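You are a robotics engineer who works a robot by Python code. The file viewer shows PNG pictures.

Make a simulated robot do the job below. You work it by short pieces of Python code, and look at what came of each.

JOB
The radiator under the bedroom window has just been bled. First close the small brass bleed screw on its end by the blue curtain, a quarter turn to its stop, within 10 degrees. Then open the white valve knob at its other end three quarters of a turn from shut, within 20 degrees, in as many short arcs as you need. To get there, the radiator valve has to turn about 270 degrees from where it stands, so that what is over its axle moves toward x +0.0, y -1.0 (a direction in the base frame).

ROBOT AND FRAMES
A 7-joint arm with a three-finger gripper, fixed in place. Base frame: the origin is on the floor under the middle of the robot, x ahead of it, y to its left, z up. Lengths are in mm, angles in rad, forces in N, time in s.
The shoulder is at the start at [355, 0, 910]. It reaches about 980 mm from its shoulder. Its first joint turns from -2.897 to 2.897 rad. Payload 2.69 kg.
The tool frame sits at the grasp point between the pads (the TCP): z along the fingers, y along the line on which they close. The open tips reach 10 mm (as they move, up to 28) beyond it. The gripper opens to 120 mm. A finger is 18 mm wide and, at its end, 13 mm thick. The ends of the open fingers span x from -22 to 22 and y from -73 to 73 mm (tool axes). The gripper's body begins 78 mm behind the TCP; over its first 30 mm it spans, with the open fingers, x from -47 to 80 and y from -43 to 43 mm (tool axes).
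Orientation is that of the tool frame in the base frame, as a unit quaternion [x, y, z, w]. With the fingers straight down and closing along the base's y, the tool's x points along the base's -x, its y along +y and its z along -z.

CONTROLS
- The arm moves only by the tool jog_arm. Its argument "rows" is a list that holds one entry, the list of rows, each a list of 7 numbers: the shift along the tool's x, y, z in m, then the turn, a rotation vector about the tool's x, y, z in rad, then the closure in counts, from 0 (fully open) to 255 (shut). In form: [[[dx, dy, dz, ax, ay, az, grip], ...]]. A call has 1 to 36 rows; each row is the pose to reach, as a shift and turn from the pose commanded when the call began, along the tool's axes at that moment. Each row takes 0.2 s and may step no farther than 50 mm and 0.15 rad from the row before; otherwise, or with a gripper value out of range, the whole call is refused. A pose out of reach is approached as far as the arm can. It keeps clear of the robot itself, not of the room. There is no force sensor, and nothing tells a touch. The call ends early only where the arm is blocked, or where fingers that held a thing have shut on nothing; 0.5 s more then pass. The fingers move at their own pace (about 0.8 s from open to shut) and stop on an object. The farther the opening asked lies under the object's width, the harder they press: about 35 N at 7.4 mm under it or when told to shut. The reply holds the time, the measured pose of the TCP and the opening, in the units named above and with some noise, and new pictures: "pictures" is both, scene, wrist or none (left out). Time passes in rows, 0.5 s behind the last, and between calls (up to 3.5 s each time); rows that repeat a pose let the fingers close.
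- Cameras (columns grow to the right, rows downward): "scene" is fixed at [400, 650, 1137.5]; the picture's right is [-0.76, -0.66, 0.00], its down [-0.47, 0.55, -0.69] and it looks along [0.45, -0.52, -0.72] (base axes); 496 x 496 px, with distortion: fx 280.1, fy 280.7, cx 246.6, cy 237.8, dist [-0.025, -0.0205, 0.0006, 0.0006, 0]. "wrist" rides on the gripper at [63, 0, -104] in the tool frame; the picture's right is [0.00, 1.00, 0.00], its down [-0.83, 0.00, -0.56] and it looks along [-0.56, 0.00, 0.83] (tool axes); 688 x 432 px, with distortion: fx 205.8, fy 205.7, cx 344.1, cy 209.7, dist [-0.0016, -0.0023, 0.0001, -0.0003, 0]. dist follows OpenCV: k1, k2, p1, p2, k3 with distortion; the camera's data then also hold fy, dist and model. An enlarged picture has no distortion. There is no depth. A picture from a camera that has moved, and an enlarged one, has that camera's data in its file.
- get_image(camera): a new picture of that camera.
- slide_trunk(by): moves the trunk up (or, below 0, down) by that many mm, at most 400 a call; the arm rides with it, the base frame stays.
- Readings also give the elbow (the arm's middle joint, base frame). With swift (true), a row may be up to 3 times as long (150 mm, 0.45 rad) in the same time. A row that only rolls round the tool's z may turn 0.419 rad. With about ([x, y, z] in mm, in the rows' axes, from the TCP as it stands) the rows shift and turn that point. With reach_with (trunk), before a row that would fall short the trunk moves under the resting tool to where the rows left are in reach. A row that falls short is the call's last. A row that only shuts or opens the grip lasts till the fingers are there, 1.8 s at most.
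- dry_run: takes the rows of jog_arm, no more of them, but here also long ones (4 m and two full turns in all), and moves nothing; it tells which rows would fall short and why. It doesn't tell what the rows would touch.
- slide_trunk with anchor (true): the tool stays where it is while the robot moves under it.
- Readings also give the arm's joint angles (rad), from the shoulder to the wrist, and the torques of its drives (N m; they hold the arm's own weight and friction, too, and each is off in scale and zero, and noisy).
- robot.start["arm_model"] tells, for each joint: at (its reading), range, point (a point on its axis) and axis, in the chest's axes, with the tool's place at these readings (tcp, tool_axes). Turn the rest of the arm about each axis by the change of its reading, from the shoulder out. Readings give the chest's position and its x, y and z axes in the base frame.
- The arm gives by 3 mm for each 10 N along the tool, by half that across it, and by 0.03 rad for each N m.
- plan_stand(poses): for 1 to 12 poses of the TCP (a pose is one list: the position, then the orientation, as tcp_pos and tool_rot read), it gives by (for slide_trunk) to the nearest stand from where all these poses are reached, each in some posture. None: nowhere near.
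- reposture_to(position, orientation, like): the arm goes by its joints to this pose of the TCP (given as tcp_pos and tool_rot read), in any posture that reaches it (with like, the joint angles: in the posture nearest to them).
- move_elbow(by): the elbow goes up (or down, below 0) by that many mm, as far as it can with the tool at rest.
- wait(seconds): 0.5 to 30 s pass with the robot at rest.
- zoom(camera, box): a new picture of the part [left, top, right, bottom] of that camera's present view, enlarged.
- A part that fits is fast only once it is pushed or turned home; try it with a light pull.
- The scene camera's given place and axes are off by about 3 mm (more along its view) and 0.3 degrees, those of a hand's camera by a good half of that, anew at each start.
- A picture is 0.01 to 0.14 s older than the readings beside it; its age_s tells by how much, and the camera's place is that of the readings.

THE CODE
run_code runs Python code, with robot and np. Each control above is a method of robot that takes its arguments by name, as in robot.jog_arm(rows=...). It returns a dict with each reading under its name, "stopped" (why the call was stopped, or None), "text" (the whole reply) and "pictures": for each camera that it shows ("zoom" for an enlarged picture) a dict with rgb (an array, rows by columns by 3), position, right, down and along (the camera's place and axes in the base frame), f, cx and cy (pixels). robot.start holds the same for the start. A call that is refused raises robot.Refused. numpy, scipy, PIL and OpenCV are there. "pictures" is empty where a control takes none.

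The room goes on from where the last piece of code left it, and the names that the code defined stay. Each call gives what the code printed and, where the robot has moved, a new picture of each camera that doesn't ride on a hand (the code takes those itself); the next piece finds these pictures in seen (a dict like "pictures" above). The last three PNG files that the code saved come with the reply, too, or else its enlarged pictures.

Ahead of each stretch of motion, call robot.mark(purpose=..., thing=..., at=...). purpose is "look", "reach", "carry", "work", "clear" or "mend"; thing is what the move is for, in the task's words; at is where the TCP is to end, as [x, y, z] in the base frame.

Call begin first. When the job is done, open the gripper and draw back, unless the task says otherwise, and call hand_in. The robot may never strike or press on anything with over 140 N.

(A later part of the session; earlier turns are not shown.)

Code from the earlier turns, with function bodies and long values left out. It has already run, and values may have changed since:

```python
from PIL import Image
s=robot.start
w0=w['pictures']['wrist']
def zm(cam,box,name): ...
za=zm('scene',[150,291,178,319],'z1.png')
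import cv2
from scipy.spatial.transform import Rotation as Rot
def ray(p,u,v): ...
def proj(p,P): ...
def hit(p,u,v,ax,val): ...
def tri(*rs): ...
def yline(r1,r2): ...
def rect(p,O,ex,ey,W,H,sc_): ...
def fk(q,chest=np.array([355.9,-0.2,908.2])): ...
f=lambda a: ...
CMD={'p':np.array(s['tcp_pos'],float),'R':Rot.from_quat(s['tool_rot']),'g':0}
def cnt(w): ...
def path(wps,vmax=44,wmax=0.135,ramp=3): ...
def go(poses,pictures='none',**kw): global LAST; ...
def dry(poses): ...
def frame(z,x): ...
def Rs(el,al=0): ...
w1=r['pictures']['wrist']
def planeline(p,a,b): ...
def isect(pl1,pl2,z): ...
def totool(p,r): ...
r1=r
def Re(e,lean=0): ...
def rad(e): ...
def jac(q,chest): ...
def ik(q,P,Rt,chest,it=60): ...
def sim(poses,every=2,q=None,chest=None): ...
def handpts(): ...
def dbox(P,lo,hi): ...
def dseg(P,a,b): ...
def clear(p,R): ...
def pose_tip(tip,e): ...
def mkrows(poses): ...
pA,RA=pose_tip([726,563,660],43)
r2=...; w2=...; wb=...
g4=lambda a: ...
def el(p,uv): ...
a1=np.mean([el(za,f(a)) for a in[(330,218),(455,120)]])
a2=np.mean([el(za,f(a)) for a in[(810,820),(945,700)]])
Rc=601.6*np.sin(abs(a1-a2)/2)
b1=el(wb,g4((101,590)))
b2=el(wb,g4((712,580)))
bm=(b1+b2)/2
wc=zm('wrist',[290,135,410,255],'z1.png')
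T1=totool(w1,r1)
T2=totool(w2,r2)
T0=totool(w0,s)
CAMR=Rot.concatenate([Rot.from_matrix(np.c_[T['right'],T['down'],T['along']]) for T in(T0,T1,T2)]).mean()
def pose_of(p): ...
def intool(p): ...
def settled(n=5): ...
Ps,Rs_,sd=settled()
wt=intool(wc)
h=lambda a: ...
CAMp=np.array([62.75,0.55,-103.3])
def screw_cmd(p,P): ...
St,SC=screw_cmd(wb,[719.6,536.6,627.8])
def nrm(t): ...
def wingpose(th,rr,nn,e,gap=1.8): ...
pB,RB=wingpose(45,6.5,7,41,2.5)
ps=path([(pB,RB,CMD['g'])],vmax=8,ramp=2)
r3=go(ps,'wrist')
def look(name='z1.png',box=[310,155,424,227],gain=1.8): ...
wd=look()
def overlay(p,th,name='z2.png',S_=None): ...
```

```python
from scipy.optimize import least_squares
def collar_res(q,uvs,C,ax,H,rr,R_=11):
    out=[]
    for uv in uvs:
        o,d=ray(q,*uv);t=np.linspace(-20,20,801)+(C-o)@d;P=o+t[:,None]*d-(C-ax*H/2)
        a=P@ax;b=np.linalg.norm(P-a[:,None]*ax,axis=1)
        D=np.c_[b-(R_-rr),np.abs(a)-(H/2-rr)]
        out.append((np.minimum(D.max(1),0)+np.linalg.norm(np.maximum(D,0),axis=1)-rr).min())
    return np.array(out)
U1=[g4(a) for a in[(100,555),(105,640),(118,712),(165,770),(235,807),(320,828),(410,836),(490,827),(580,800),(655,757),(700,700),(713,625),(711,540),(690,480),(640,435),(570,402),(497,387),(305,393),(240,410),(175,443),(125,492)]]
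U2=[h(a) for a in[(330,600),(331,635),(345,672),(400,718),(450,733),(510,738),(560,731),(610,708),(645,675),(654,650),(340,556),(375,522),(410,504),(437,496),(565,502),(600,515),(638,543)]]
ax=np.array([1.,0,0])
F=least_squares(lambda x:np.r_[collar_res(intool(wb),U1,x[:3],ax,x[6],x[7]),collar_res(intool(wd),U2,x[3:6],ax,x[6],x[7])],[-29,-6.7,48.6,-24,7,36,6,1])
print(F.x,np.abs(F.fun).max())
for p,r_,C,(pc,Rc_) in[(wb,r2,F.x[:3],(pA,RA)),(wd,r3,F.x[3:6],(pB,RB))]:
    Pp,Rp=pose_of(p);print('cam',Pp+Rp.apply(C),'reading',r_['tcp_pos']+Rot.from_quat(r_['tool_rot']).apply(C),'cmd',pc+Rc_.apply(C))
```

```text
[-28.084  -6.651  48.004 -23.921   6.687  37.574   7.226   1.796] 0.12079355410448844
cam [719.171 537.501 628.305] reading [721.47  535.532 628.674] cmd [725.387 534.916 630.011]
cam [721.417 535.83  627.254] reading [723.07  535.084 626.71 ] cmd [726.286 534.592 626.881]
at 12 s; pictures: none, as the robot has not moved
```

```python
SC=np.array([726.1,534.6,627.2])
poses=[(*wingpose(45,6.8,6,41),CMD['g']),(*wingpose(45,6.5,3.5,41),CMD['g'])]+[(*wingpose(t,6.5,3,40),CMD['g']) for t in (33,20,7,-5)]
print(np.array([p[0] for p in poses]),clear(*poses[-1][:2]))
robot.mark(purpose='work',thing='brass bleed screw',at=[float(x) for x in poses[-1][0]])
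r4=go(poses,'wrist');we=look();print(pose_of(we)[0]-CMD['p'])
Image.fromarray(r4['pictures']['wrist']['rgb']).resize((1376,864),Image.LANCZOS).save('w.png')
```

```text
[[692.905 558.4   643.68 ]
 [691.349 558.4   641.7  ]
 [689.528 558.4   640.115]
 [688.264 558.4   639.101]
 [687.26  558.4   637.829]
 [686.609 558.4   636.481]] {'rad': 4, 'sill': 112, 'wall': 56, 'curt': 17}
time_s: 13.4
tcp_pos: [687.5, 557.6, 642.8]
tool_rot: [0.638, 0.639, 0.303, 0.305]
gripper_width: 30.8
joint angles: [-0.836, 1.237, 0.757, 1.524, -1.855, 1.396, -2.321]
joint torques: [-4.14, -20.25, 7.82, -0.4, 0.9, -1.4, 0.27]
elbow: [587.7, 298.1, 1013.2]
joints allow a turn about the tool's z of: [5.76, -0.698]
trunk travel left (down, up): [-206.0, 380.0]
chest position: [355.5, 2.2, 908.8]
chest axes: [[1.0, -0.0001, -0.0011], [0.0, 1.0, -0.001], [0.0011, 0.001, 1.0]]
stopped None | err mm [ 0.891 -0.8    6.319] deg [-0.181 -0.92   0.005]
[-0.994  1.683  4.049]
at 13 s; pictures: scene, z1.png, w.png
```

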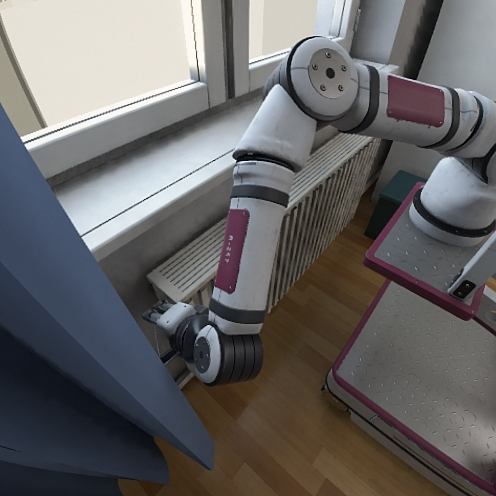

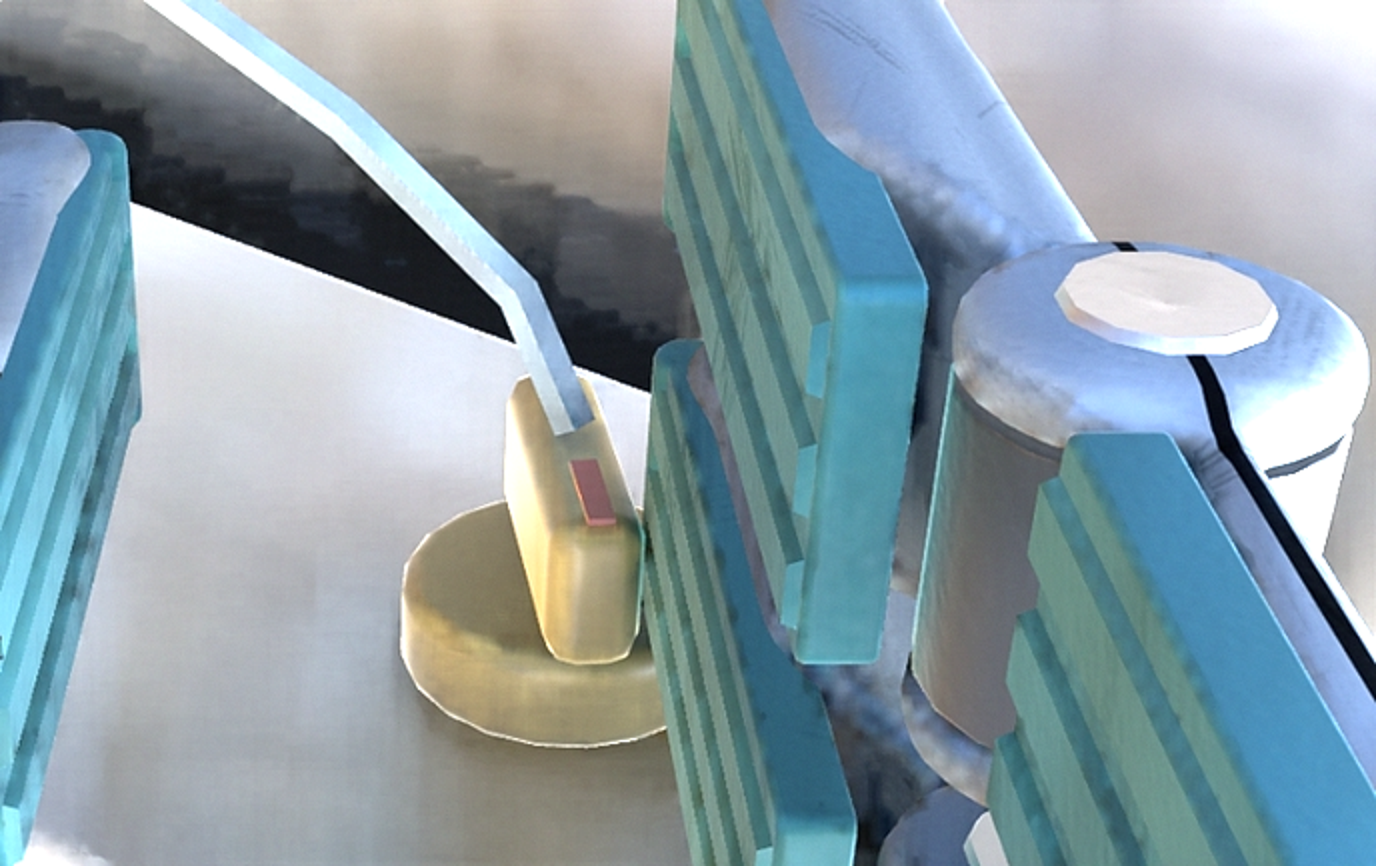

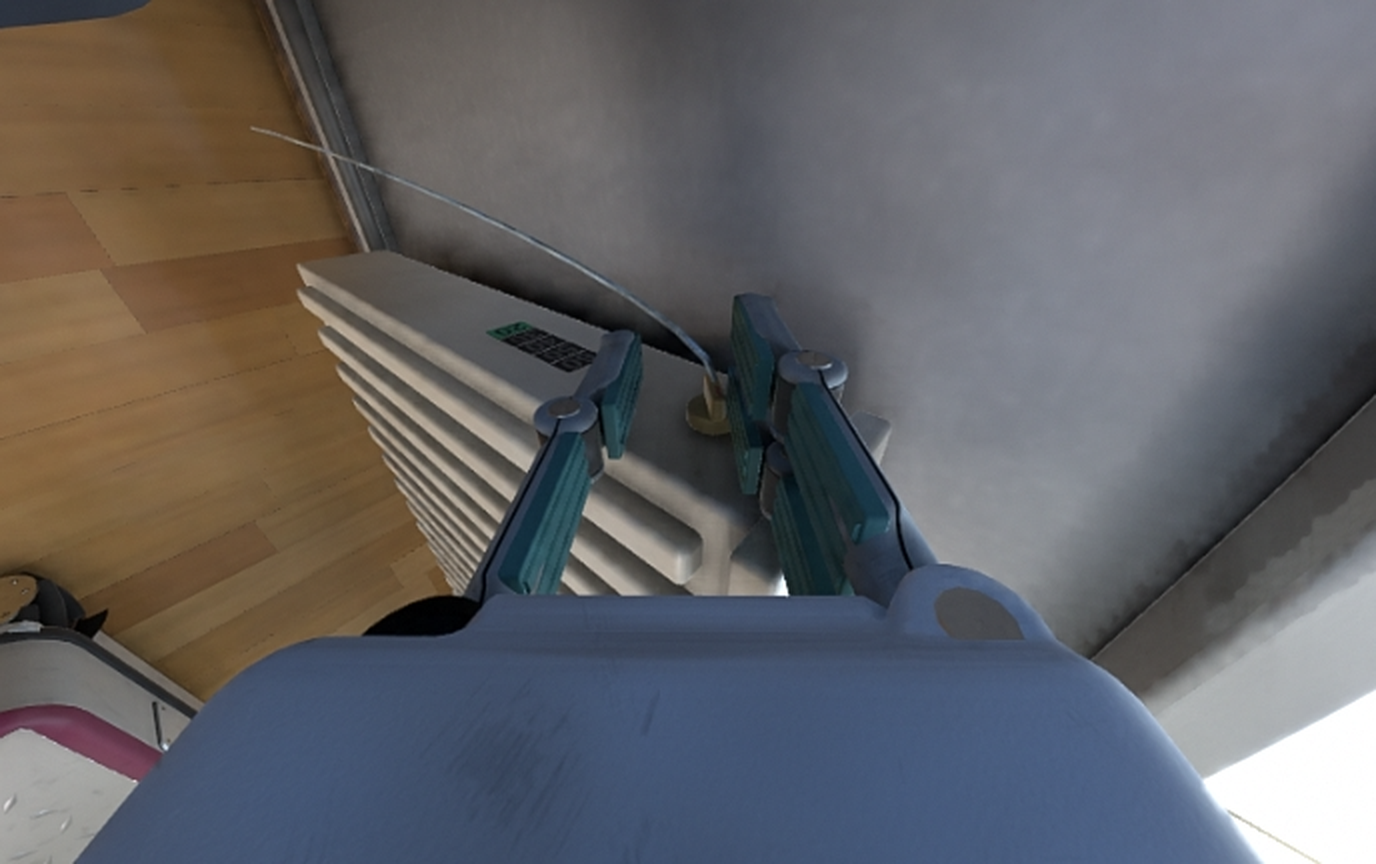

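```python
def force(ra,rb,pt=(-17,15.8,27)):
    q=np.array(rb['joint angles']);p,R,pts,axs=fk(q,np.array(rb['chest position']))
    c=p+R@np.array(pt);J=np.cross(axs,c-pts)/1000
    dt=np.array(rb['joint torques'])-np.array(ra['joint torques'])
    W=np.array([1,1,1,1,3,3,3]);Fv=np.linalg.lstsq(J*W[:,None],-dt*W,rcond=None)[0];return Fv,R.T@Fv,dt+J@Fv
print(force(r3,r4))
def markang(p,y=547):
    im=p['rgb'].astype(float);m=((im[...,0]>1.35*im[...,1])&(im[...,2]>0.85*im[...,1])&(im[...,0]>40)).astype('u1')
    n,lab,st,ce=cv2.connectedComponentsWithStats(m);k=1+np.argmax(st[1:,4]);vs,us=np.nonzero(lab==k)
    P=np.array([hit(p,u,v,1,y) for u,v in zip(us,vs)]);c=P.mean(0);e=np.linalg.svd(P-c,full_matrices=False)[2][0]
    return c,np.degrees(np.arctan2(e[2],-e[0]))%180,len(us)
for p in(wb,wd,we):print(markang(p))
for p,a in[(wb,g4((396,249))),(wd,h((499,420))),(we,h((574,427)))]:
    c=hit(p,*a,1,547);m=markang(p)[0];d=m-c;print(c,np.degrees(np.arctan2(d[2],-d[0])),np.linalg.norm(d))
```

```text
(array([ 7.875, -0.832,  8.627]), array([-0.867, 11.658,  0.684]), array([-0.216,  0.126, -0.192,  0.014, -0.034,  0.037, -0.045]))
(array([714.549, 547.   , 632.843]), np.float64(45.07716851617514), 308)
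(array([714.867, 547.   , 633.512]), np.float64(44.49516264539682), 360)
(array([715.114, 547.   , 632.1  ]), np.float64(43.15091268375334), 374)
[720.493 547.    626.708] 45.904829785844335 8.54254986204336
[720.972 547.    627.575] 44.20172993352034 8.515501671254817
[721.182 547.    626.318] 43.619130379208116 8.381221562232474
at 13 s; pictures: none, as the robot has not moved
```

```python
pc=CMD['p'].copy()
poses=[(pc-nrm(38)*d,CMD['R'],CMD['g']) for d in (1.3,2.7,4)]
robot.mark(purpose='work',thing='brass bleed screw',at=[float(x) for x in poses[-1][0]])
r5=go(poses,'wrist');wf=look();print(pose_of(wf)[0]-CMD['p']);print(force(r3,r5),markang(wf))
```

```text
time_s: 14.3
tcp_pos: [687.2, 557.6, 642.3]
tool_rot: [0.637, 0.637, 0.304, 0.309]
gripper_width: 31.6
joint angles: [-0.841, 1.239, 0.752, 1.52, -1.857, 1.401, -2.318]
joint torques: [-5.88, -15.89, 8.0, 0.97, 1.67, -2.64, 0.42]
elbow: [589.9, 301.4, 1009.9]
joints allow a turn about the tool's z of: [5.76, -0.698]
trunk travel left (down, up): [-206.0, 380.0]
chest position: [355.4, 2.0, 908.9]
chest axes: [[1.0, 0.0, -0.001], [0.0, 1.0, -0.0008], [0.001, 0.0008, 1.0]]
stopped None | err mm [ 3.054 -0.8    8.971] deg [-0.367 -1.39  -0.171]
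[2.252 1.274 7.801]
(array([ 9.659, -1.758, 14.599]), array([-1.806, 17.432, -1.538]), array([-0.65 ,  0.501, -0.455, -0.178, -0.105,  0.133,  0.022])) (array([715.596, 547.   , 633.704]), np.float64(44.62726172030128), 386)
at 14 s; pictures: scene, z1.png
```

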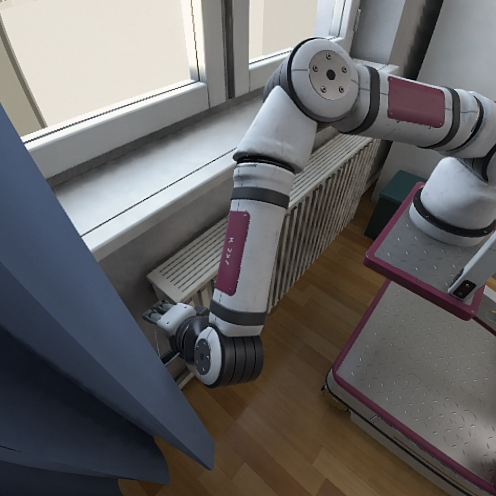

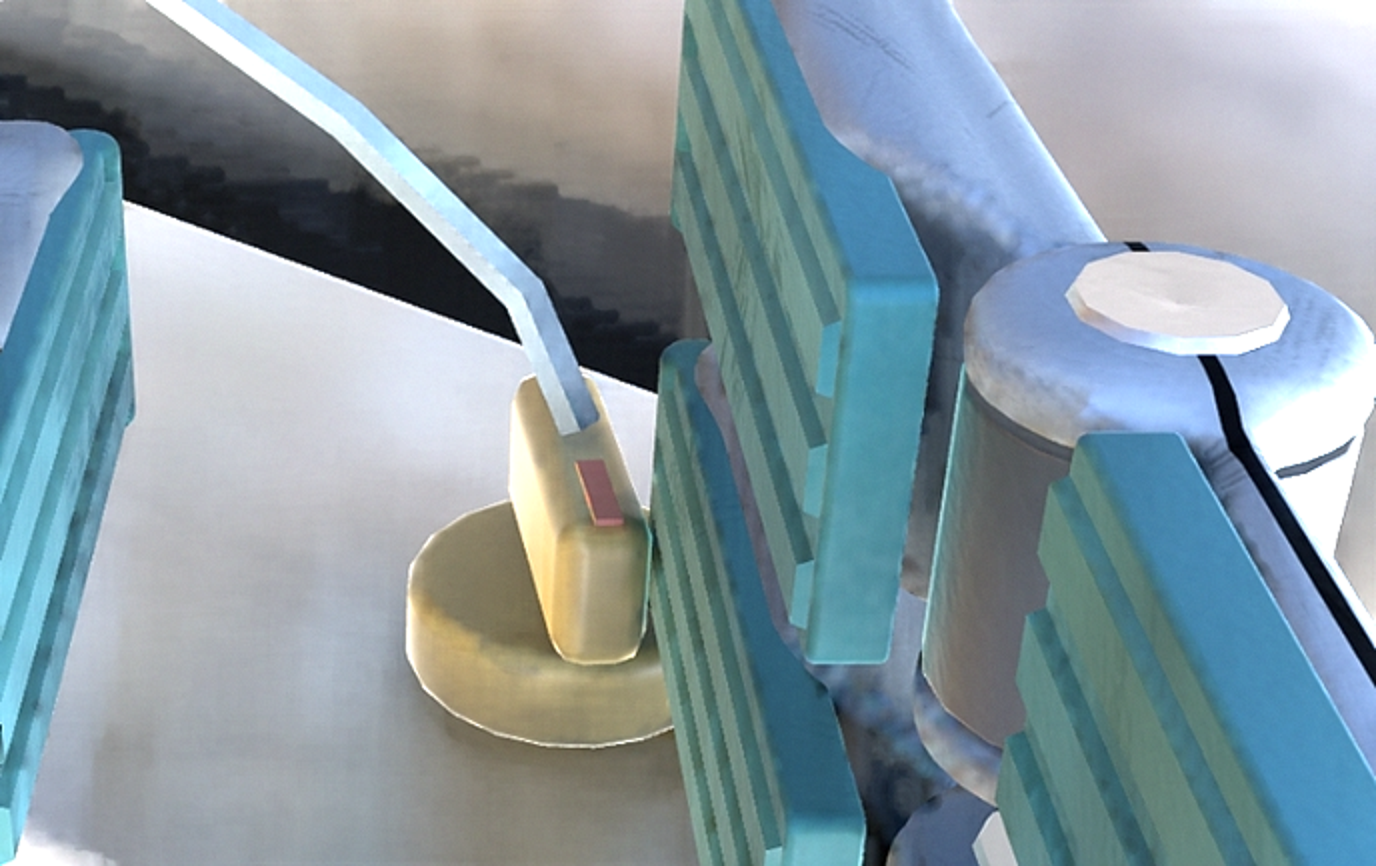

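```python
backT=np.array([-22,28.8,29.5])
def backpose(th,rr,push,e,gap=1.8):
    R=Re(e);return SC+rad(th)*rr+nrm(th)*(-3+push)+[0,gap,0]-R.apply(backT),R
G=CMD['g']
poses=[(*wingpose(45,7,-1,40),G),(*wingpose(45,8,4.5,41,2.5),G),(*wingpose(45,15,4.5,42,3.5),G),(*wingpose(45,18,-3,44,4),G),(*wingpose(45,18,-12,46,4),G),
 (*backpose(45,15,-4,47,3.5),G),(*backpose(45,8,-4,48,2.5),G),(*backpose(45,5,-2,48),G),(*backpose(45,5,0.5,48),G),(*backpose(55,5.4,2,48),G),(*backpose(65,5.8,2.5,48),G)]
OFF=np.array([-4,1,0])
for p,R,g in poses:print(p.round(1),clear(p+OFF,R))
d=dry(poses)
```

```text
[687.7 558.4 638.3] {'rad': 5, 'sill': 112, 'wall': 59, 'curt': 14}
[691.  559.1 643.5] {'rad': 6, 'sill': 105, 'wall': 55, 'curt': 19}
[686.2 560.1 649. ] {'rad': 7, 'sill': 103, 'wall': 60, 'curt': 16}
[679.1 560.6 646.9] {'rad': 8, 'sill': 108, 'wall': 67, 'curt': 13}
[673.  560.6 641.7] {'rad': 8, 'sill': 115, 'wall': 73, 'curt': 11}
[669.4 560.1 634.8] {'rad': 7, 'sill': 121, 'wall': 76, 'curt': 9}
[674.4 559.1 630.6] {'rad': 6, 'sill': 120, 'wall': 71, 'curt': 15}
[677.9 558.4 629.9] {'rad': 5, 'sill': 117, 'wall': 68, 'curt': 17}
[679.7 558.4 631.6] {'rad': 5, 'sill': 115, 'wall': 66, 'curt': 17}
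[681.  558.4 633.7] {'rad': 5, 'sill': 113, 'wall': 65, 'curt': 17}
[682.1 558.4 634.9] {'rad': 5, 'sill': 111, 'wall': 64, 'curt': 17}
every row is in reach
at 14 s; pictures: scene
```

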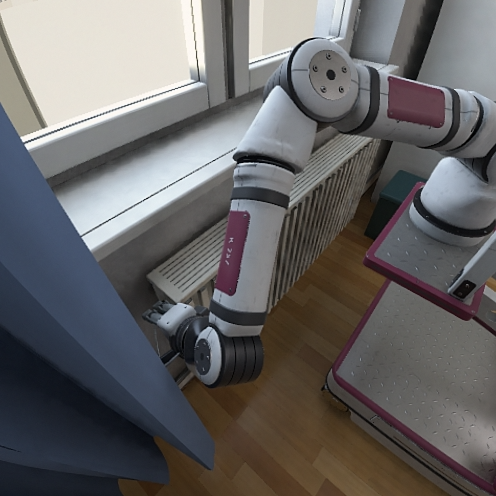

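```python
robot.mark(purpose='work',thing='brass bleed screw',at=[float(x) for x in poses[-1][0]])
r6=go(poses,'wrist');print(pose_of(r6['pictures']['wrist'])[0]-CMD['p']);print(force(r3,r6,(-17,29,27)))
wg=look(box=[330,140,470,228])
def slook(name='z2.png'):
    p=zm('scene',[144,285,185,326],name)
    Image.fromarray(np.clip(p['rgb']*1.6,0,255).astype('u1')).resize((992,992),Image.BICUBIC).save(name);return p
sg=slook()
```

```text
time_s: 16.9
tcp_pos: [679.4, 558.5, 634.8]
tool_rot: [0.659, 0.661, 0.253, 0.253]
gripper_width: 29.1
joint angles: [-0.771, 1.232, 0.829, 1.522, -1.77, 1.316, -2.403]
joint torques: [1.58, -28.42, 6.41, -4.6, -1.26, 1.05, 0.02]
elbow: [605.5, 282.8, 1015.4]
joints allow a turn about the tool's z of: [5.934, -0.524]
trunk travel left (down, up): [-206.0, 380.0]
chest position: [355.7, 2.6, 908.3]
chest axes: [[1.0, 0.0, -0.0013], [0.0, 1.0, -0.0014], [0.0013, 0.0014, 1.0]]
stopped None | err mm [-2.654  0.1   -0.097] deg [-0.058  0.053  0.151]
[-3.722  0.914 -0.19 ]
(array([-0.597, -0.373, -1.369]), array([-0.375, -1.357,  0.622]), array([ 0.752, -0.17 ,  0.697,  0.145,  0.064, -0.077, -0.076]))
at 17 s; pictures: scene, z1.png, z2.png
```

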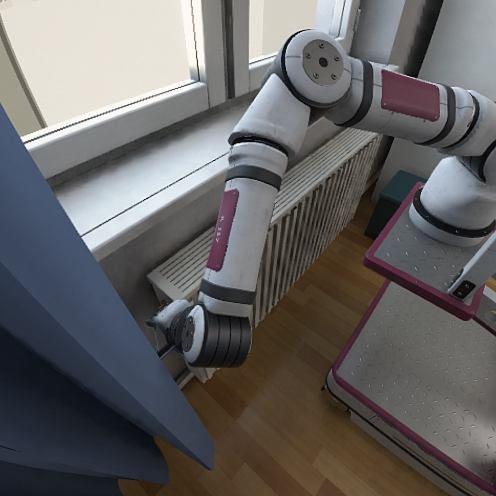

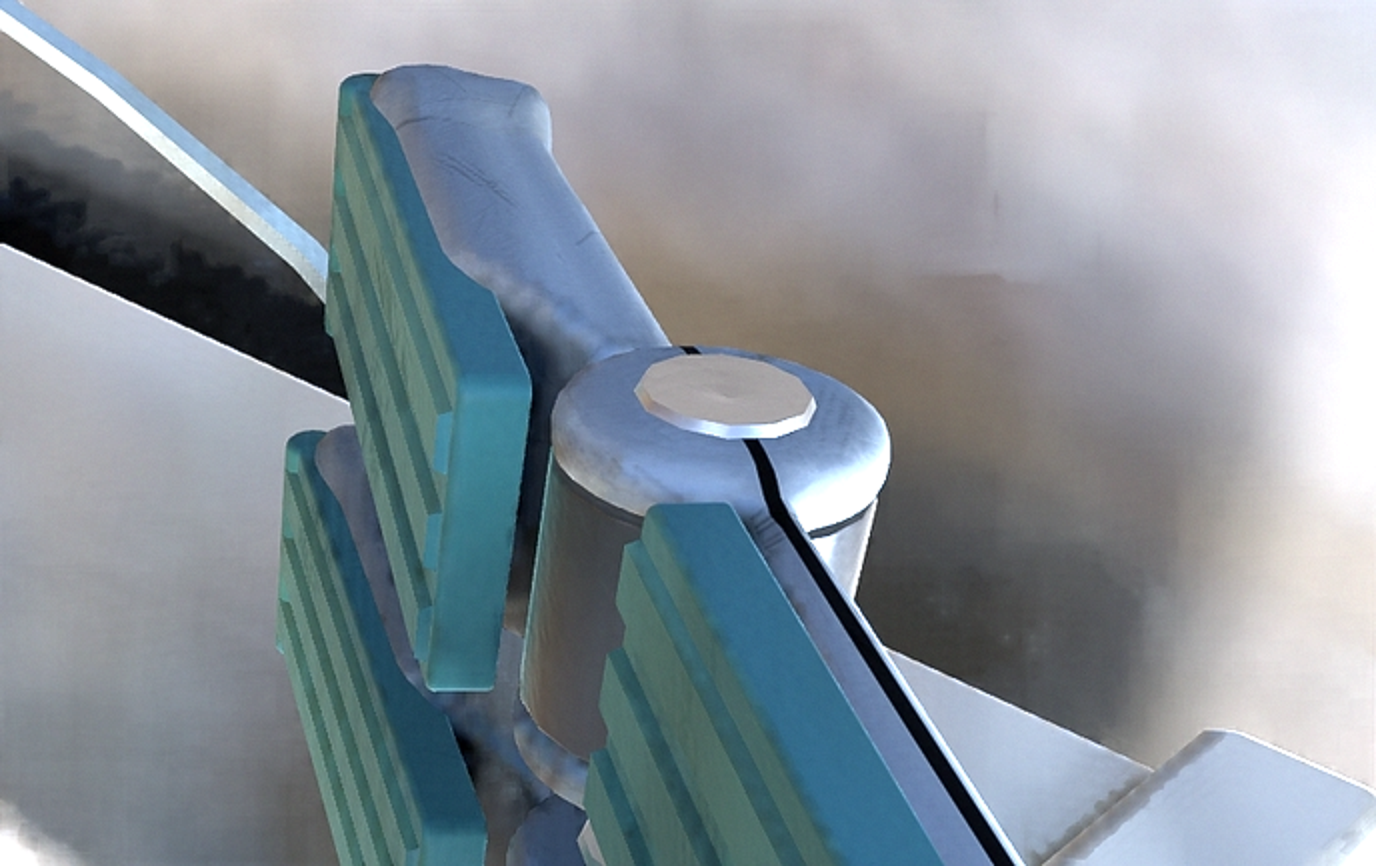

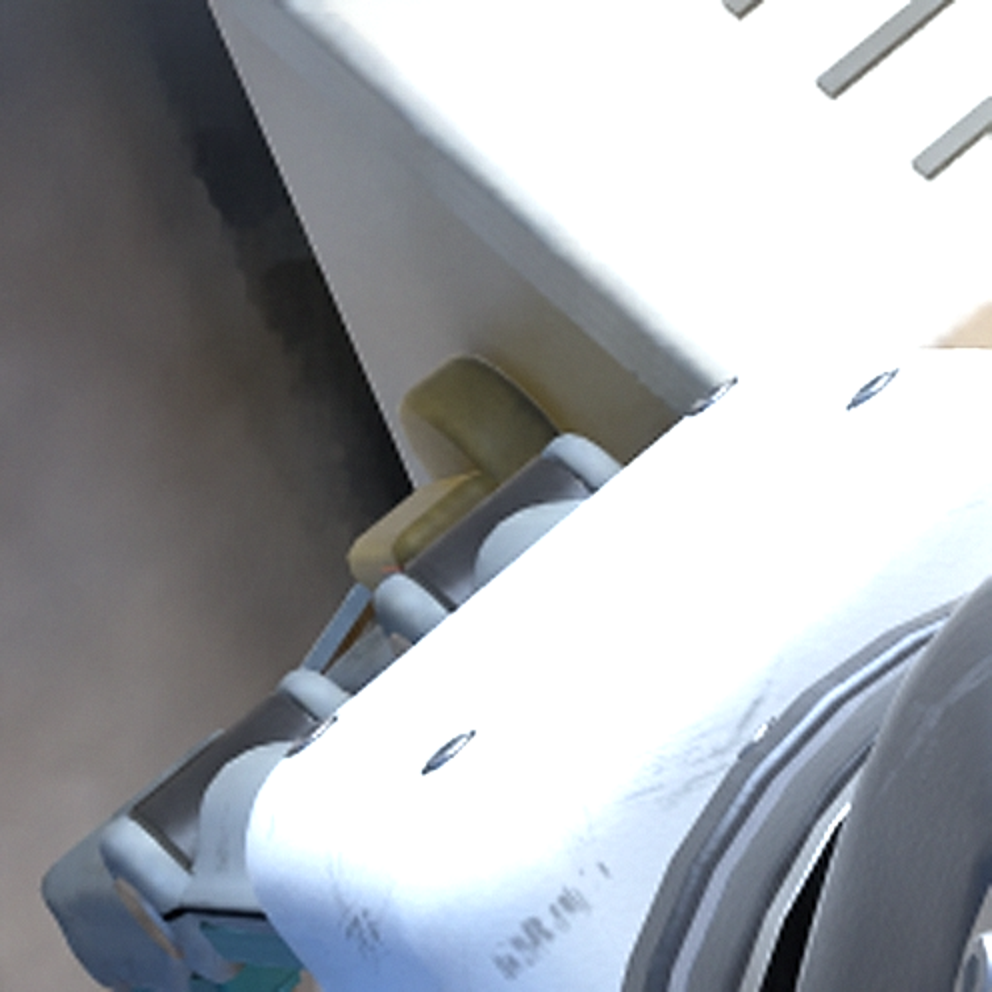

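```python
def padx(p,pts):
    q=intool(p);return [hit(q,*h(a),0,x).round(1) for a,x in pts]
print('before',padx(wd,[((668,218),4),((656,358),-4),((642,598),-22),((848,285),22),((803,660),4),((785,825),-4)]))
print('now',padx(wg,[((326,330),4),((287,445),-4),((277,648),-22),((458,378),22),((428,690),4),((425,822),-4),((340,90),22)]))
print('back of outer',padx(wg,[((545,100),20),((552,145),16),((530,85),21)]))
Pp,Rp=pose_of(wg);print('screw in tool',Rp.inv().apply(np.array([721,536,627.5])-Pp),CMD['R'].inv().apply(SC-CMD['p']))
print(np.degrees([el(za,f(a)) for a in[(115,690),(375,462),(410,870),(680,640)]]),np.degrees([el(sg,h(a)) for a in[(347,555),(432,482),(42,885),(205,738)]]))
```

```text
before [array([ 4. , 15.9, 30.8]), array([-4. , 15.5, 28.6]), array([-22. ,  15.8,  30.4]), array([ 22. ,  17.6, -16.5]), array([  4. ,  17.7, -15.5]), array([ -4. ,  17.5, -16.6])]
now [array([ 4. , 14.3, 30.3]), array([-4. , 11.8, 28. ]), array([-22. ,  11.9,  28.8]), array([ 22. ,  15.9, -16.1]), array([  4. ,  16.1, -15.7]), array([ -4. ,  16.5, -16.6]), array([22. , 14. , 27.6])]
back of outer [array([20. , 28.3, 32.1]), array([16. , 29.7, 34.8]), array([21. , 27.2, 32.1])]
screw in tool [-23.336  27.129  33.698] [-23.8    27.582  35.193]
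[57.243 57.214 58.111 58.102] [57.332 57.313 57.806 57.736]
at 17 s; pictures: none, as the robot has not moved
```

```python
def backpose2(th,rr,push,curl,e=47,gap=1.8):
    p,R=backpose(th,rr,push,e,gap);return p+R.apply([0,curl,0]),R
poses=[(*backpose2(t,rr,0.5,4),G) for t,rr in[(62,6),(72,6.5),(82,7),(92,7)]]
for p,R,g in poses:print(p.round(1),clear(p+OFF,R))
robot.mark(purpose='work',thing='brass bleed screw',at=[float(x) for x in poses[-1][0]])
r7=go(poses,'wrist');print(pose_of(r7['pictures']['wrist'])[0]-CMD['p']);print(force(r3,r7,(-17,29,27)))
wh=look(box=[330,140,470,228]);sh=slook()
```

```text
[682.8 558.4 636. ] {'rad': 5, 'sill': 111, 'wall': 63, 'curt': 17}
[683.5 558.4 637.3] {'rad': 5, 'sill': 109, 'wall': 62, 'curt': 17}
[684.4 558.4 638.4] {'rad': 5, 'sill': 108, 'wall': 61, 'curt': 17}
[685.6 558.4 638.9] {'rad': 5, 'sill': 107, 'wall': 60, 'curt': 17}
time_s: 17.9
tcp_pos: [682.4, 558.9, 638.5]
tool_rot: [0.657, 0.659, 0.258, 0.259]
gripper_width: 29.2
joint angles: [-0.778, 1.225, 0.819, 1.524, -1.777, 1.326, -2.398]
joint torques: [1.14, -27.93, 5.83, -5.44, -1.3, 1.04, 0.0]
elbow: [602.5, 278.8, 1018.5]
joints allow a turn about the tool's z of: [5.934, -0.524]
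trunk travel left (down, up): [-206.0, 380.0]
chest position: [355.6, 2.5, 908.4]
chest axes: [[1.0, 0.0, -0.0012], [0.0, 1.0, -0.0013], [0.0012, 0.0013, 1.0]]
stopped None | err mm [-3.189  0.5   -0.444] deg [-0.135  0.105  0.121]
[-4.446  1.433 -0.351]
(array([-1.24 , -0.755, -0.72 ]), array([-0.752, -1.399, -0.322]), array([ 0.106,  0.098,  0.321, -0.575,  0.09 ,  0.007, -0.084]))
at 18 s; pictures: scene, z1.png, z2.png
```

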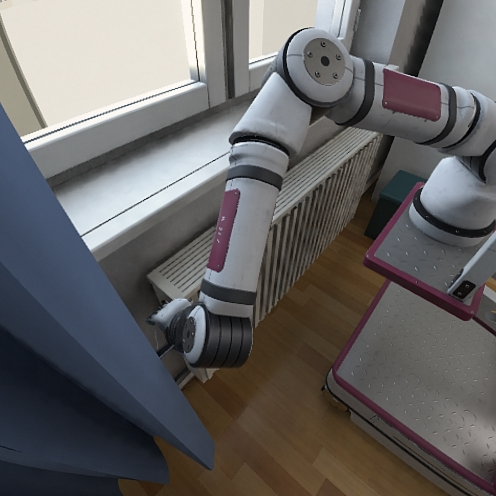

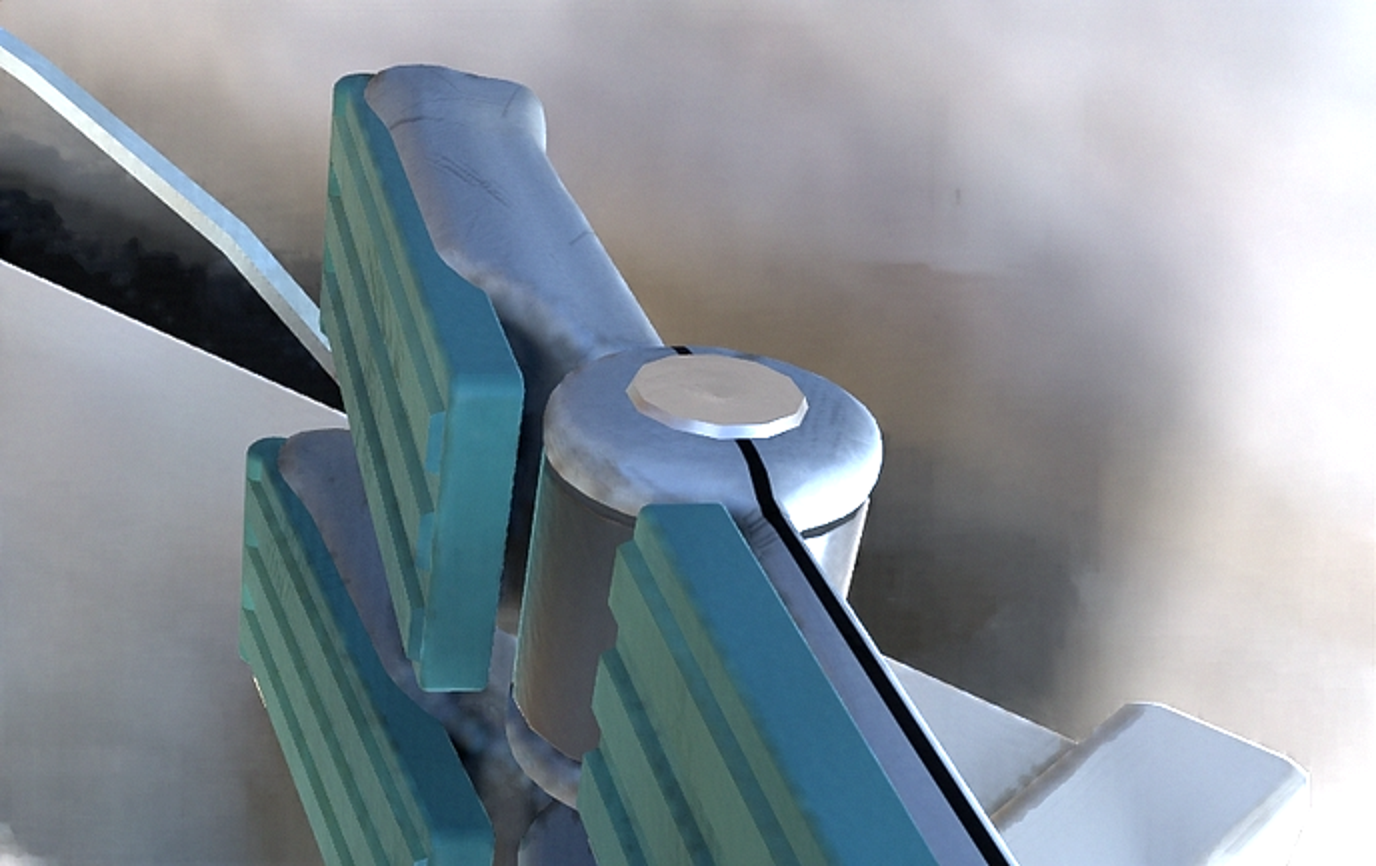

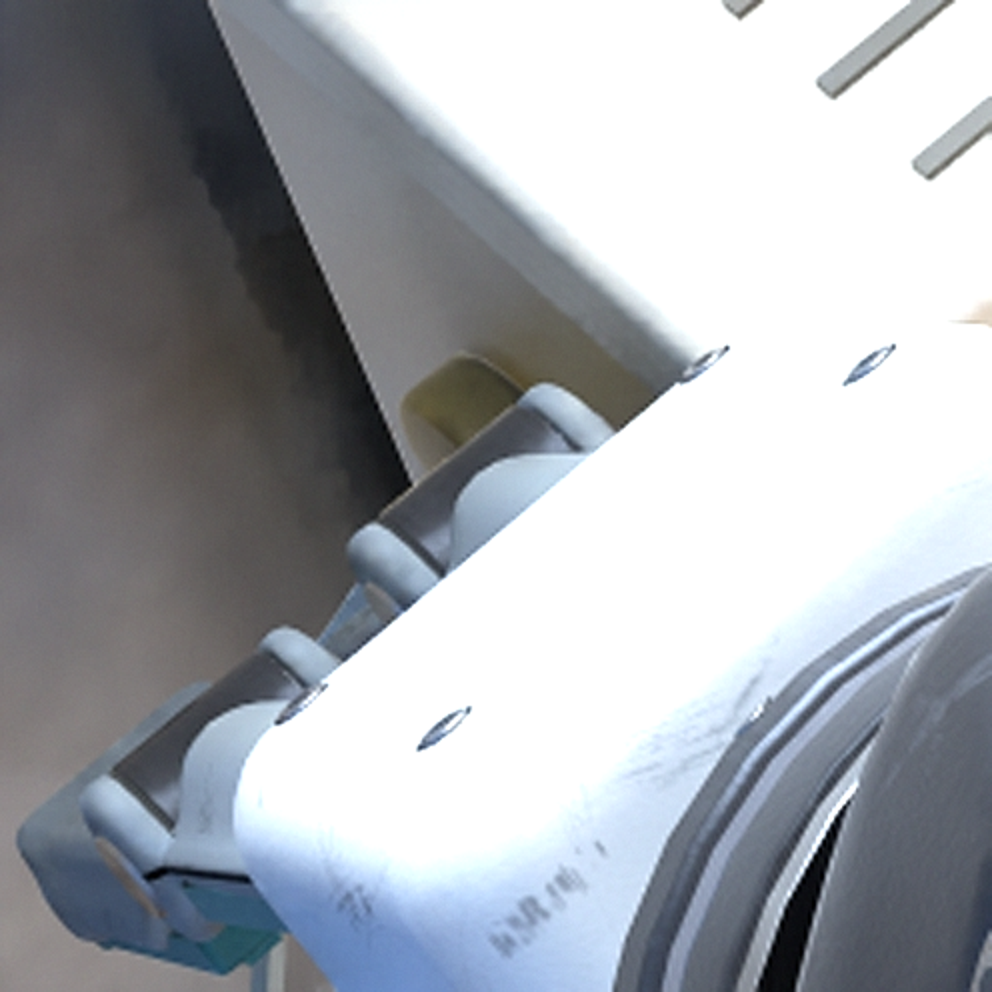

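```python
backT=np.array([-22,13.5,30.])
pc=CMD['p'].copy();Rc_=CMD['R']
poses=[(pc+Rc_.apply([0,1,0]),Rc_,255),(*backpose(55,5.5,-5,48),255),(*backpose(55,5.5,-2.5,49),255)]
poses+=[(*backpose(t,rr,pu,e),255) for t,rr,pu,e in[(56,5.5,0,50),(66,6,1,51.5),(78,6.5,1,53),(90,6.8,1,54.5),(102,6.8,1,56),(114,6.8,1.2,57.5),(126,6.8,1.5,59),(135,6.8,2,60),(135,6.8,3.5,60.5)]]
for p,R,g in poses:print(p.round(1),clear(p+OFF,R))
d=dry(poses)
if 'every row' in d['text']:
    robot.mark(purpose='work',thing='brass bleed screw',at=[float(x) for x in poses[-1][0]])
    r8=go(poses,'wrist');print(pose_of(r8['pictures']['wrist'])[0]-CMD['p']);print(force(r3,r8,(-17,13,27)))
    wi=look(box=[290,140,430,228]);Image.fromarray(r8['pictures']['wrist']['rgb']).resize((1376,864),Image.LANCZOS).save('w.png')
```

```text
[686.3 558.4 639.6] {'rad': 5, 'sill': 106, 'wall': 59, 'curt': 17}
[686.3 558.4 640.4] {'rad': 5, 'sill': 104, 'wall': 59, 'curt': 17}
[688.6 558.4 642.3] {'rad': 5, 'sill': 100, 'wall': 57, 'curt': 14}
[690.9 558.4 644.4] {'rad': 5, 'sill': 96, 'wall': 55, 'curt': 13}
[692.6 558.4 646.9] {'rad': 5, 'sill': 91, 'wall': 53, 'curt': 13}
[694.  558.4 649. ] {'rad': 5, 'sill': 87, 'wall': 52, 'curt': 13}
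[695.7 558.4 650.6] {'rad': 5, 'sill': 83, 'wall': 50, 'curt': 13}
[697.6 558.4 651.6] {'rad': 5, 'sill': 78, 'wall': 48, 'curt': 13}
[699.7 558.4 652.2] {'rad': 5, 'sill': 74, 'wall': 46, 'curt': 13}
[701.9 558.4 652.3] {'rad': 5, 'sill': 70, 'wall': 44, 'curt': 13}
[703.5 558.4 651.9] {'rad': 5, 'sill': 67, 'wall': 43, 'curt': 13}
[704.7 558.4 651.1] {'rad': 5, 'sill': 66, 'wall': 42, 'curt': 13}
every row is in reach
time_s: 20.7
tcp_pos: [699.9, 559.4, 653.7]
tool_rot: [0.684, 0.684, 0.181, 0.181]
gripper_width: 0.0
joint angles: [-0.648, 1.223, 0.942, 1.454, -1.613, 1.241, -2.632]
joint torques: [2.78, -25.65, 5.51, -4.61, -0.79, 0.72, 0.09]
elbow: [636.4, 251.9, 1023.4]
joints allow a turn about the tool's z of: [5.585, -0.349]
trunk travel left (down, up): [-206.0, 380.0]
chest position: [355.4, 1.2, 908.7]
chest axes: [[1.0, 0.0, -0.0012], [0.0, 1.0, -0.0013], [0.0012, 0.0013, 1.0]]
stopped None | err mm [-4.839  1.     2.582] deg [ 0.    -0.144  0.   ]
[-4.705  0.908  2.445]
(array([-1.75 , -0.067,  3.112]), array([-0.066,  0.033, -3.571]), array([ 1.22 , -0.008,  1.047, -0.384,  0.191, -0.125, -0.04 ]))
at 21 s; pictures: scene, z1.png, w.png
```

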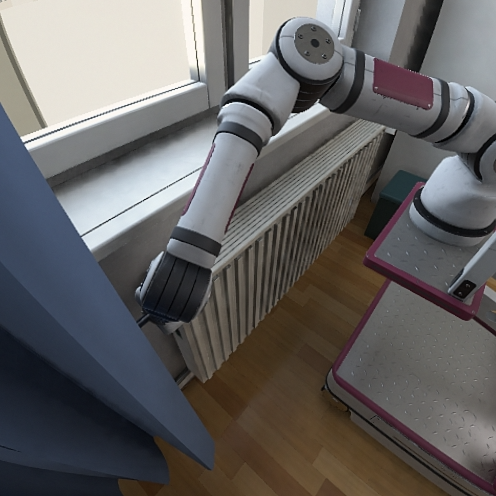

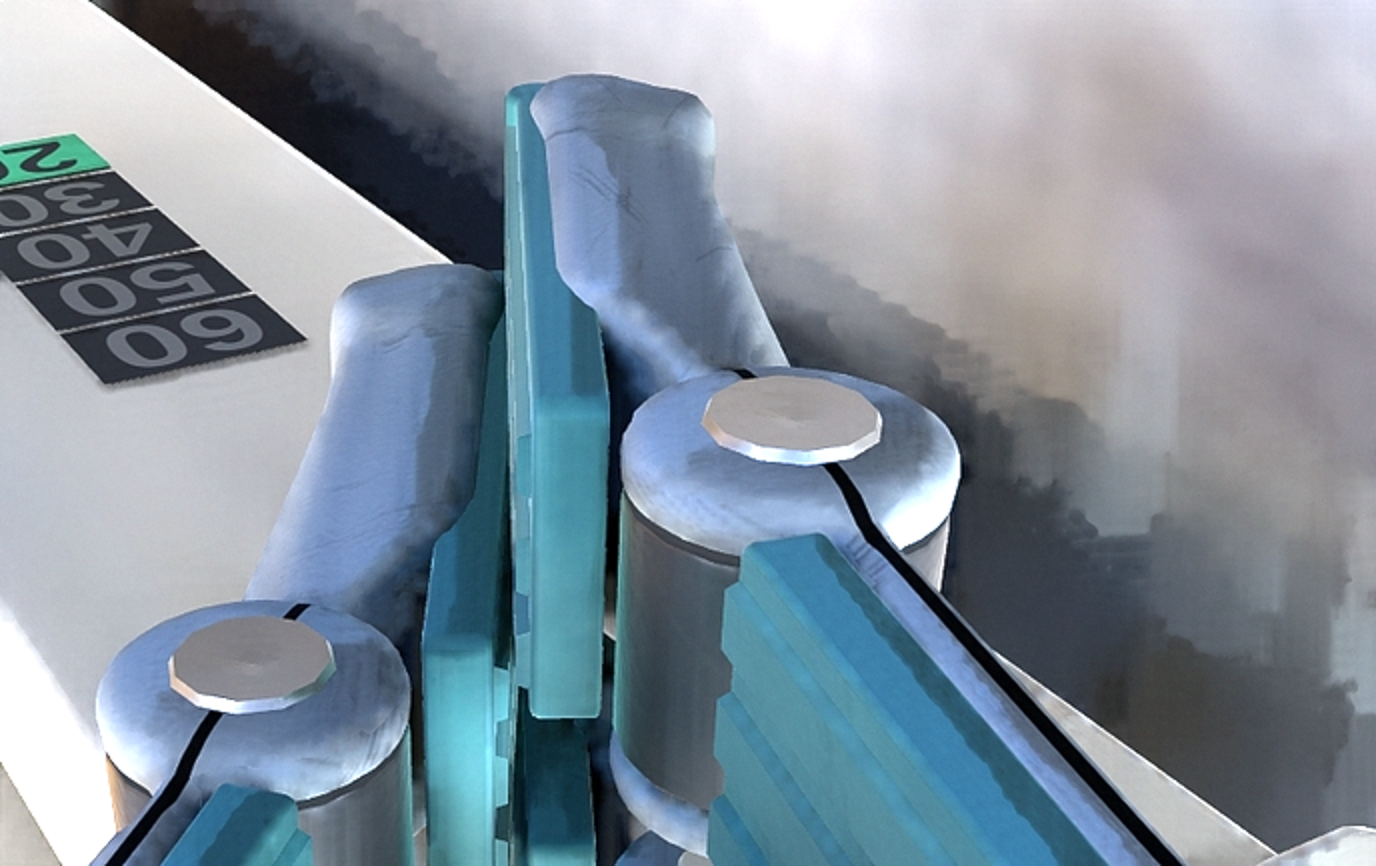

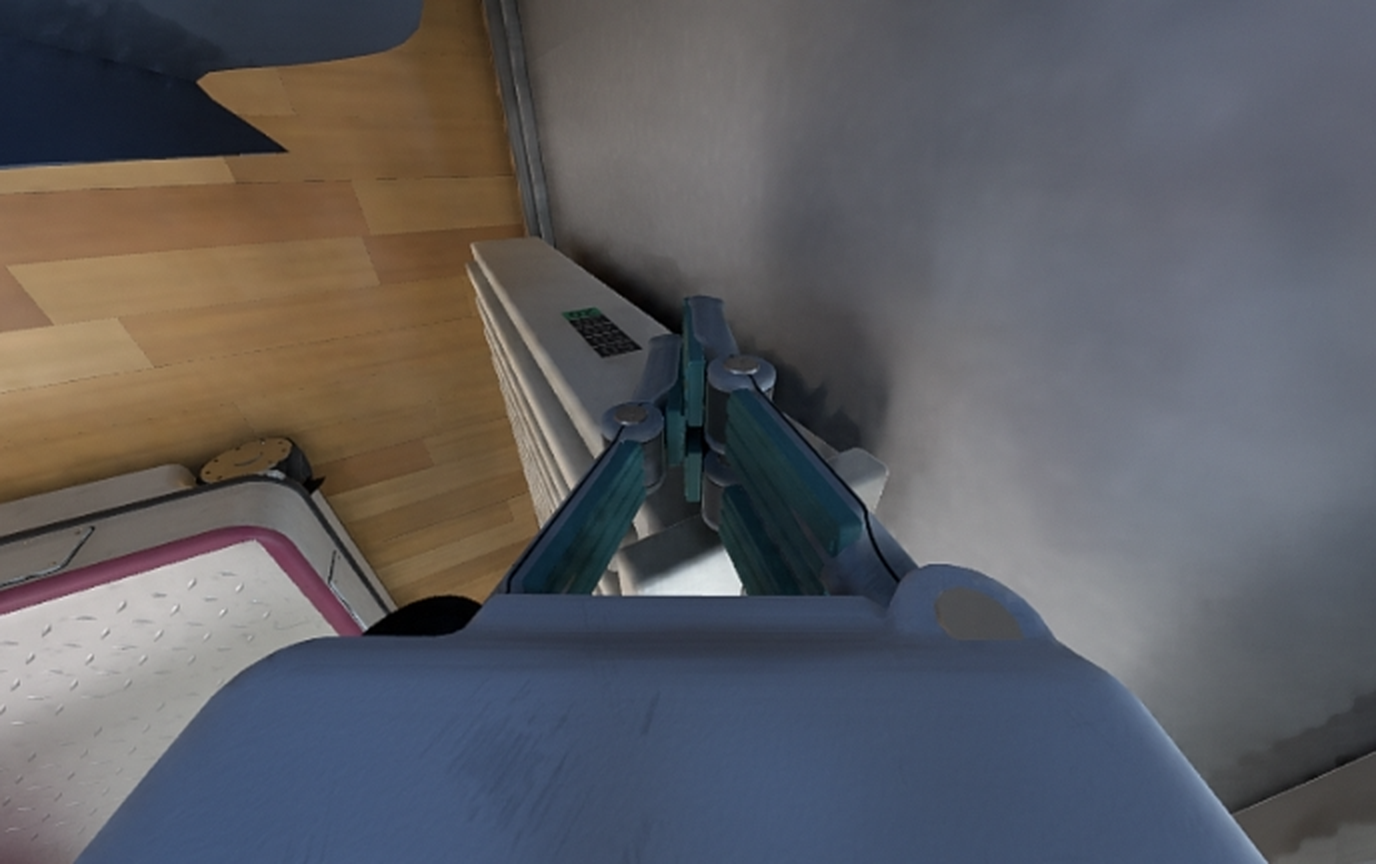

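```python
pc=CMD['p'].copy();Rc_=CMD['R']
poses=[(pc+Rc_.apply(d),Rc_,g) for d,g in[([0,0,-5],255),([1,0,-13],255),([2,2,-23],225),([3,4,-32],190),([3,5,-38],cnt(45))]]
for p,R,g in poses:print(p.round(1),clear(p+OFF,R))
robot.mark(purpose='clear',thing='brass bleed screw',at=[float(x) for x in poses[-1][0]])
r9=go(poses,'wrist');wj=look(box=[287,140,401,212]);print(markang(wj))
```

```text
[702.3 558.4 655.5] {'rad': 5, 'sill': 66, 'wall': 44, 'curt': 13}
[698.3 559.4 662.4] {'rad': 6, 'sill': 66, 'wall': 48, 'curt': 12}
[695.2 560.4 672.1] {'rad': 7, 'sill': 64, 'wall': 51, 'curt': 11}
[692.5 561.4 680.9] {'rad': 8, 'sill': 62, 'wall': 54, 'curt': 10}
[690.4 561.4 686.7] {'rad': 8, 'sill': 61, 'wall': 56, 'curt': 10}
time_s: 22.2
tcp_pos: [687.1, 564.4, 687.0]
tool_rot: [0.684, 0.684, 0.178, 0.18]
gripper_width: 45.3
joint angles: [-0.66, 1.169, 0.967, 1.457, -1.553, 1.276, -2.658]
joint torques: [1.17, -26.52, 7.06, -4.56, -0.78, 0.41, 0.12]
elbow: [628.5, 252.7, 1042.1]
joints allow a turn about the tool's z of: [5.585, -0.349]
trunk travel left (down, up): [-206.0, 380.0]
chest position: [355.5, 1.1, 908.7]
chest axes: [[1.0, 0.0, -0.0012], [0.0, 1.0, -0.0013], [0.0012, 0.0013, 1.0]]
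stopped None | err mm [-3.279  3.     0.347] deg [-0.157  0.17  -0.041]
(array([724.459, 547.   , 634.229]), np.float64(129.0077338030985), 340)
at 22 s; pictures: scene, z1.png
```

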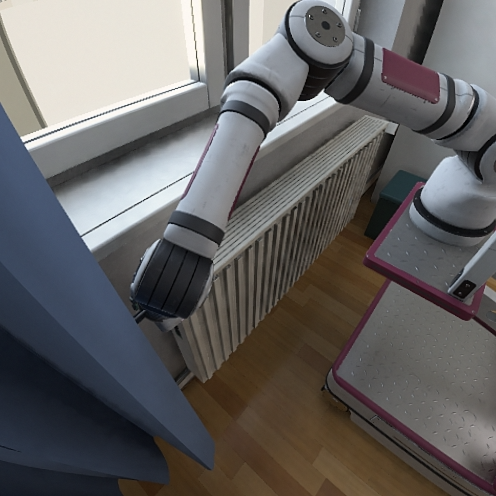

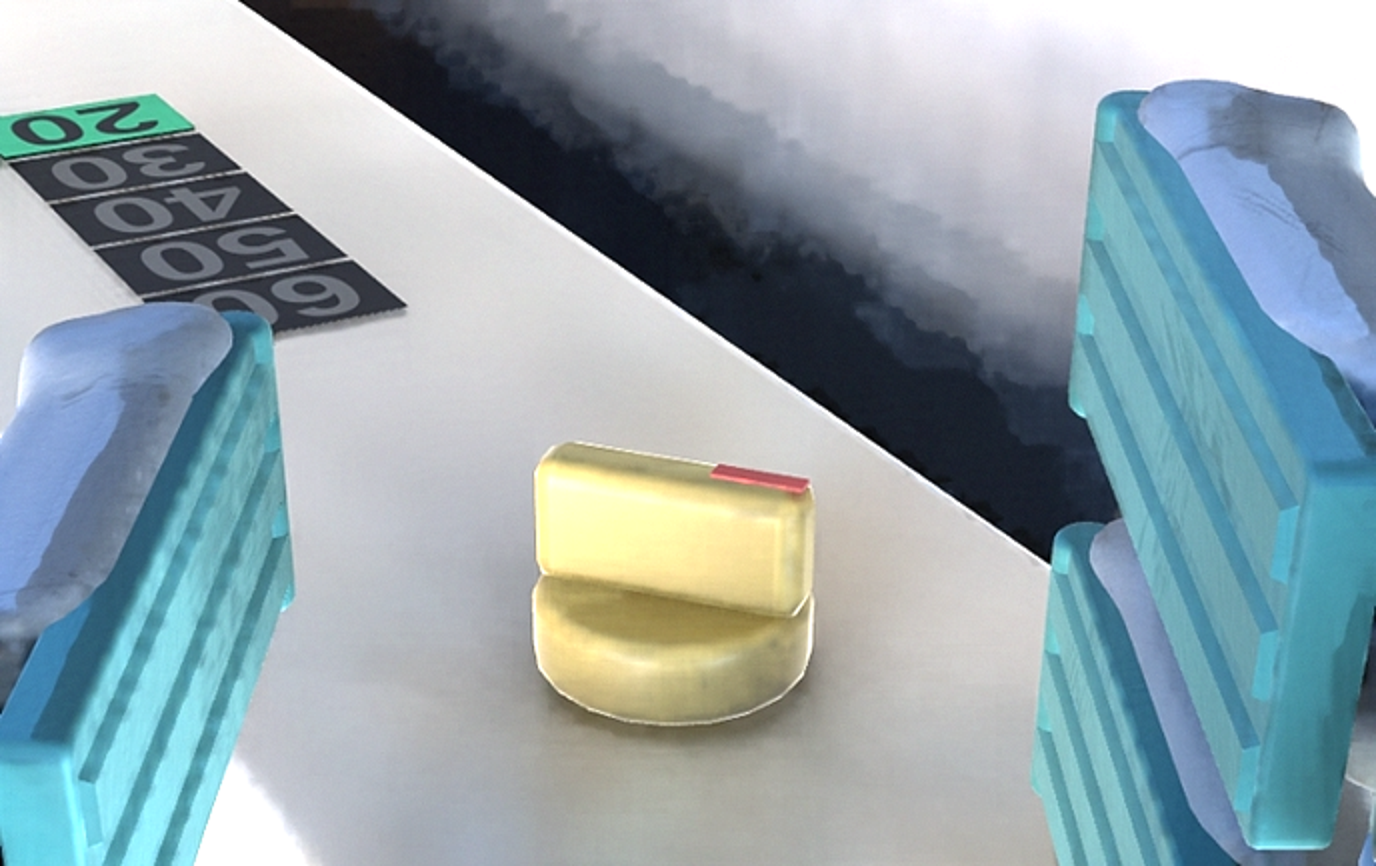

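```python
from scipy.ndimage import map_coordinates,gaussian_filter
def edge(p,a,b,wd_=4,n=40,fn=None):
    im=p['rgb'].astype(float);I=gaussian_filter(fn(im) if fn else im.mean(2),0.7)
    a=np.array(a,float);b=np.array(b,float);t=(b-a)/np.linalg.norm(b-a);nn=np.array([-t[1],t[0]]);out=[]
    ss=np.arange(-wd_,wd_,0.05)
    for k in np.linspace(0,1,n):
        P=a+k*(b-a)+ss[:,None]*nn;v=map_coordinates(I,[P[:,1],P[:,0]],order=3);out.append(P[np.argmax(np.abs(np.gradient(v)))])
    return np.array(out)
def ang_y(p,E,y):
    P=np.array([hit(p,u,v,1,y) for u,v in E]);U,S_,V=np.linalg.svd(P-P.mean(0));e=V[0];return np.degrees(np.arctan2(e[2],-e[0]))%180,S_[1]/len(P)**.5
print('top',ang_y(wj,edge(wj,h((585,443)),h((705,461)),fn=lambda i:i[...,0]-i[...,2]),547))
print('bottom',ang_y(wj,edge(wj,h((570,579)),h((775,615))),537))
print('label top (0/180)',ang_y(wj,edge(wj,h((285,329)),h((398,309))),530),'rear edge (90)',ang_y(wj,edge(wj,h((500,183)),h((1000,532))),530))
```

```text
top (np.float64(130.18476452202185), np.float64(0.036456037374216564))
bottom (np.float64(127.74052471667899), np.float64(0.36386244131796547))
label top (0/180) (np.float64(179.56706091538587), np.float64(0.3566219266388703)) rear edge (90) (np.float64(89.7713412704404), np.float64(0.01613324798725254))
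at 22 s; pictures: none, as the robot has not moved
```

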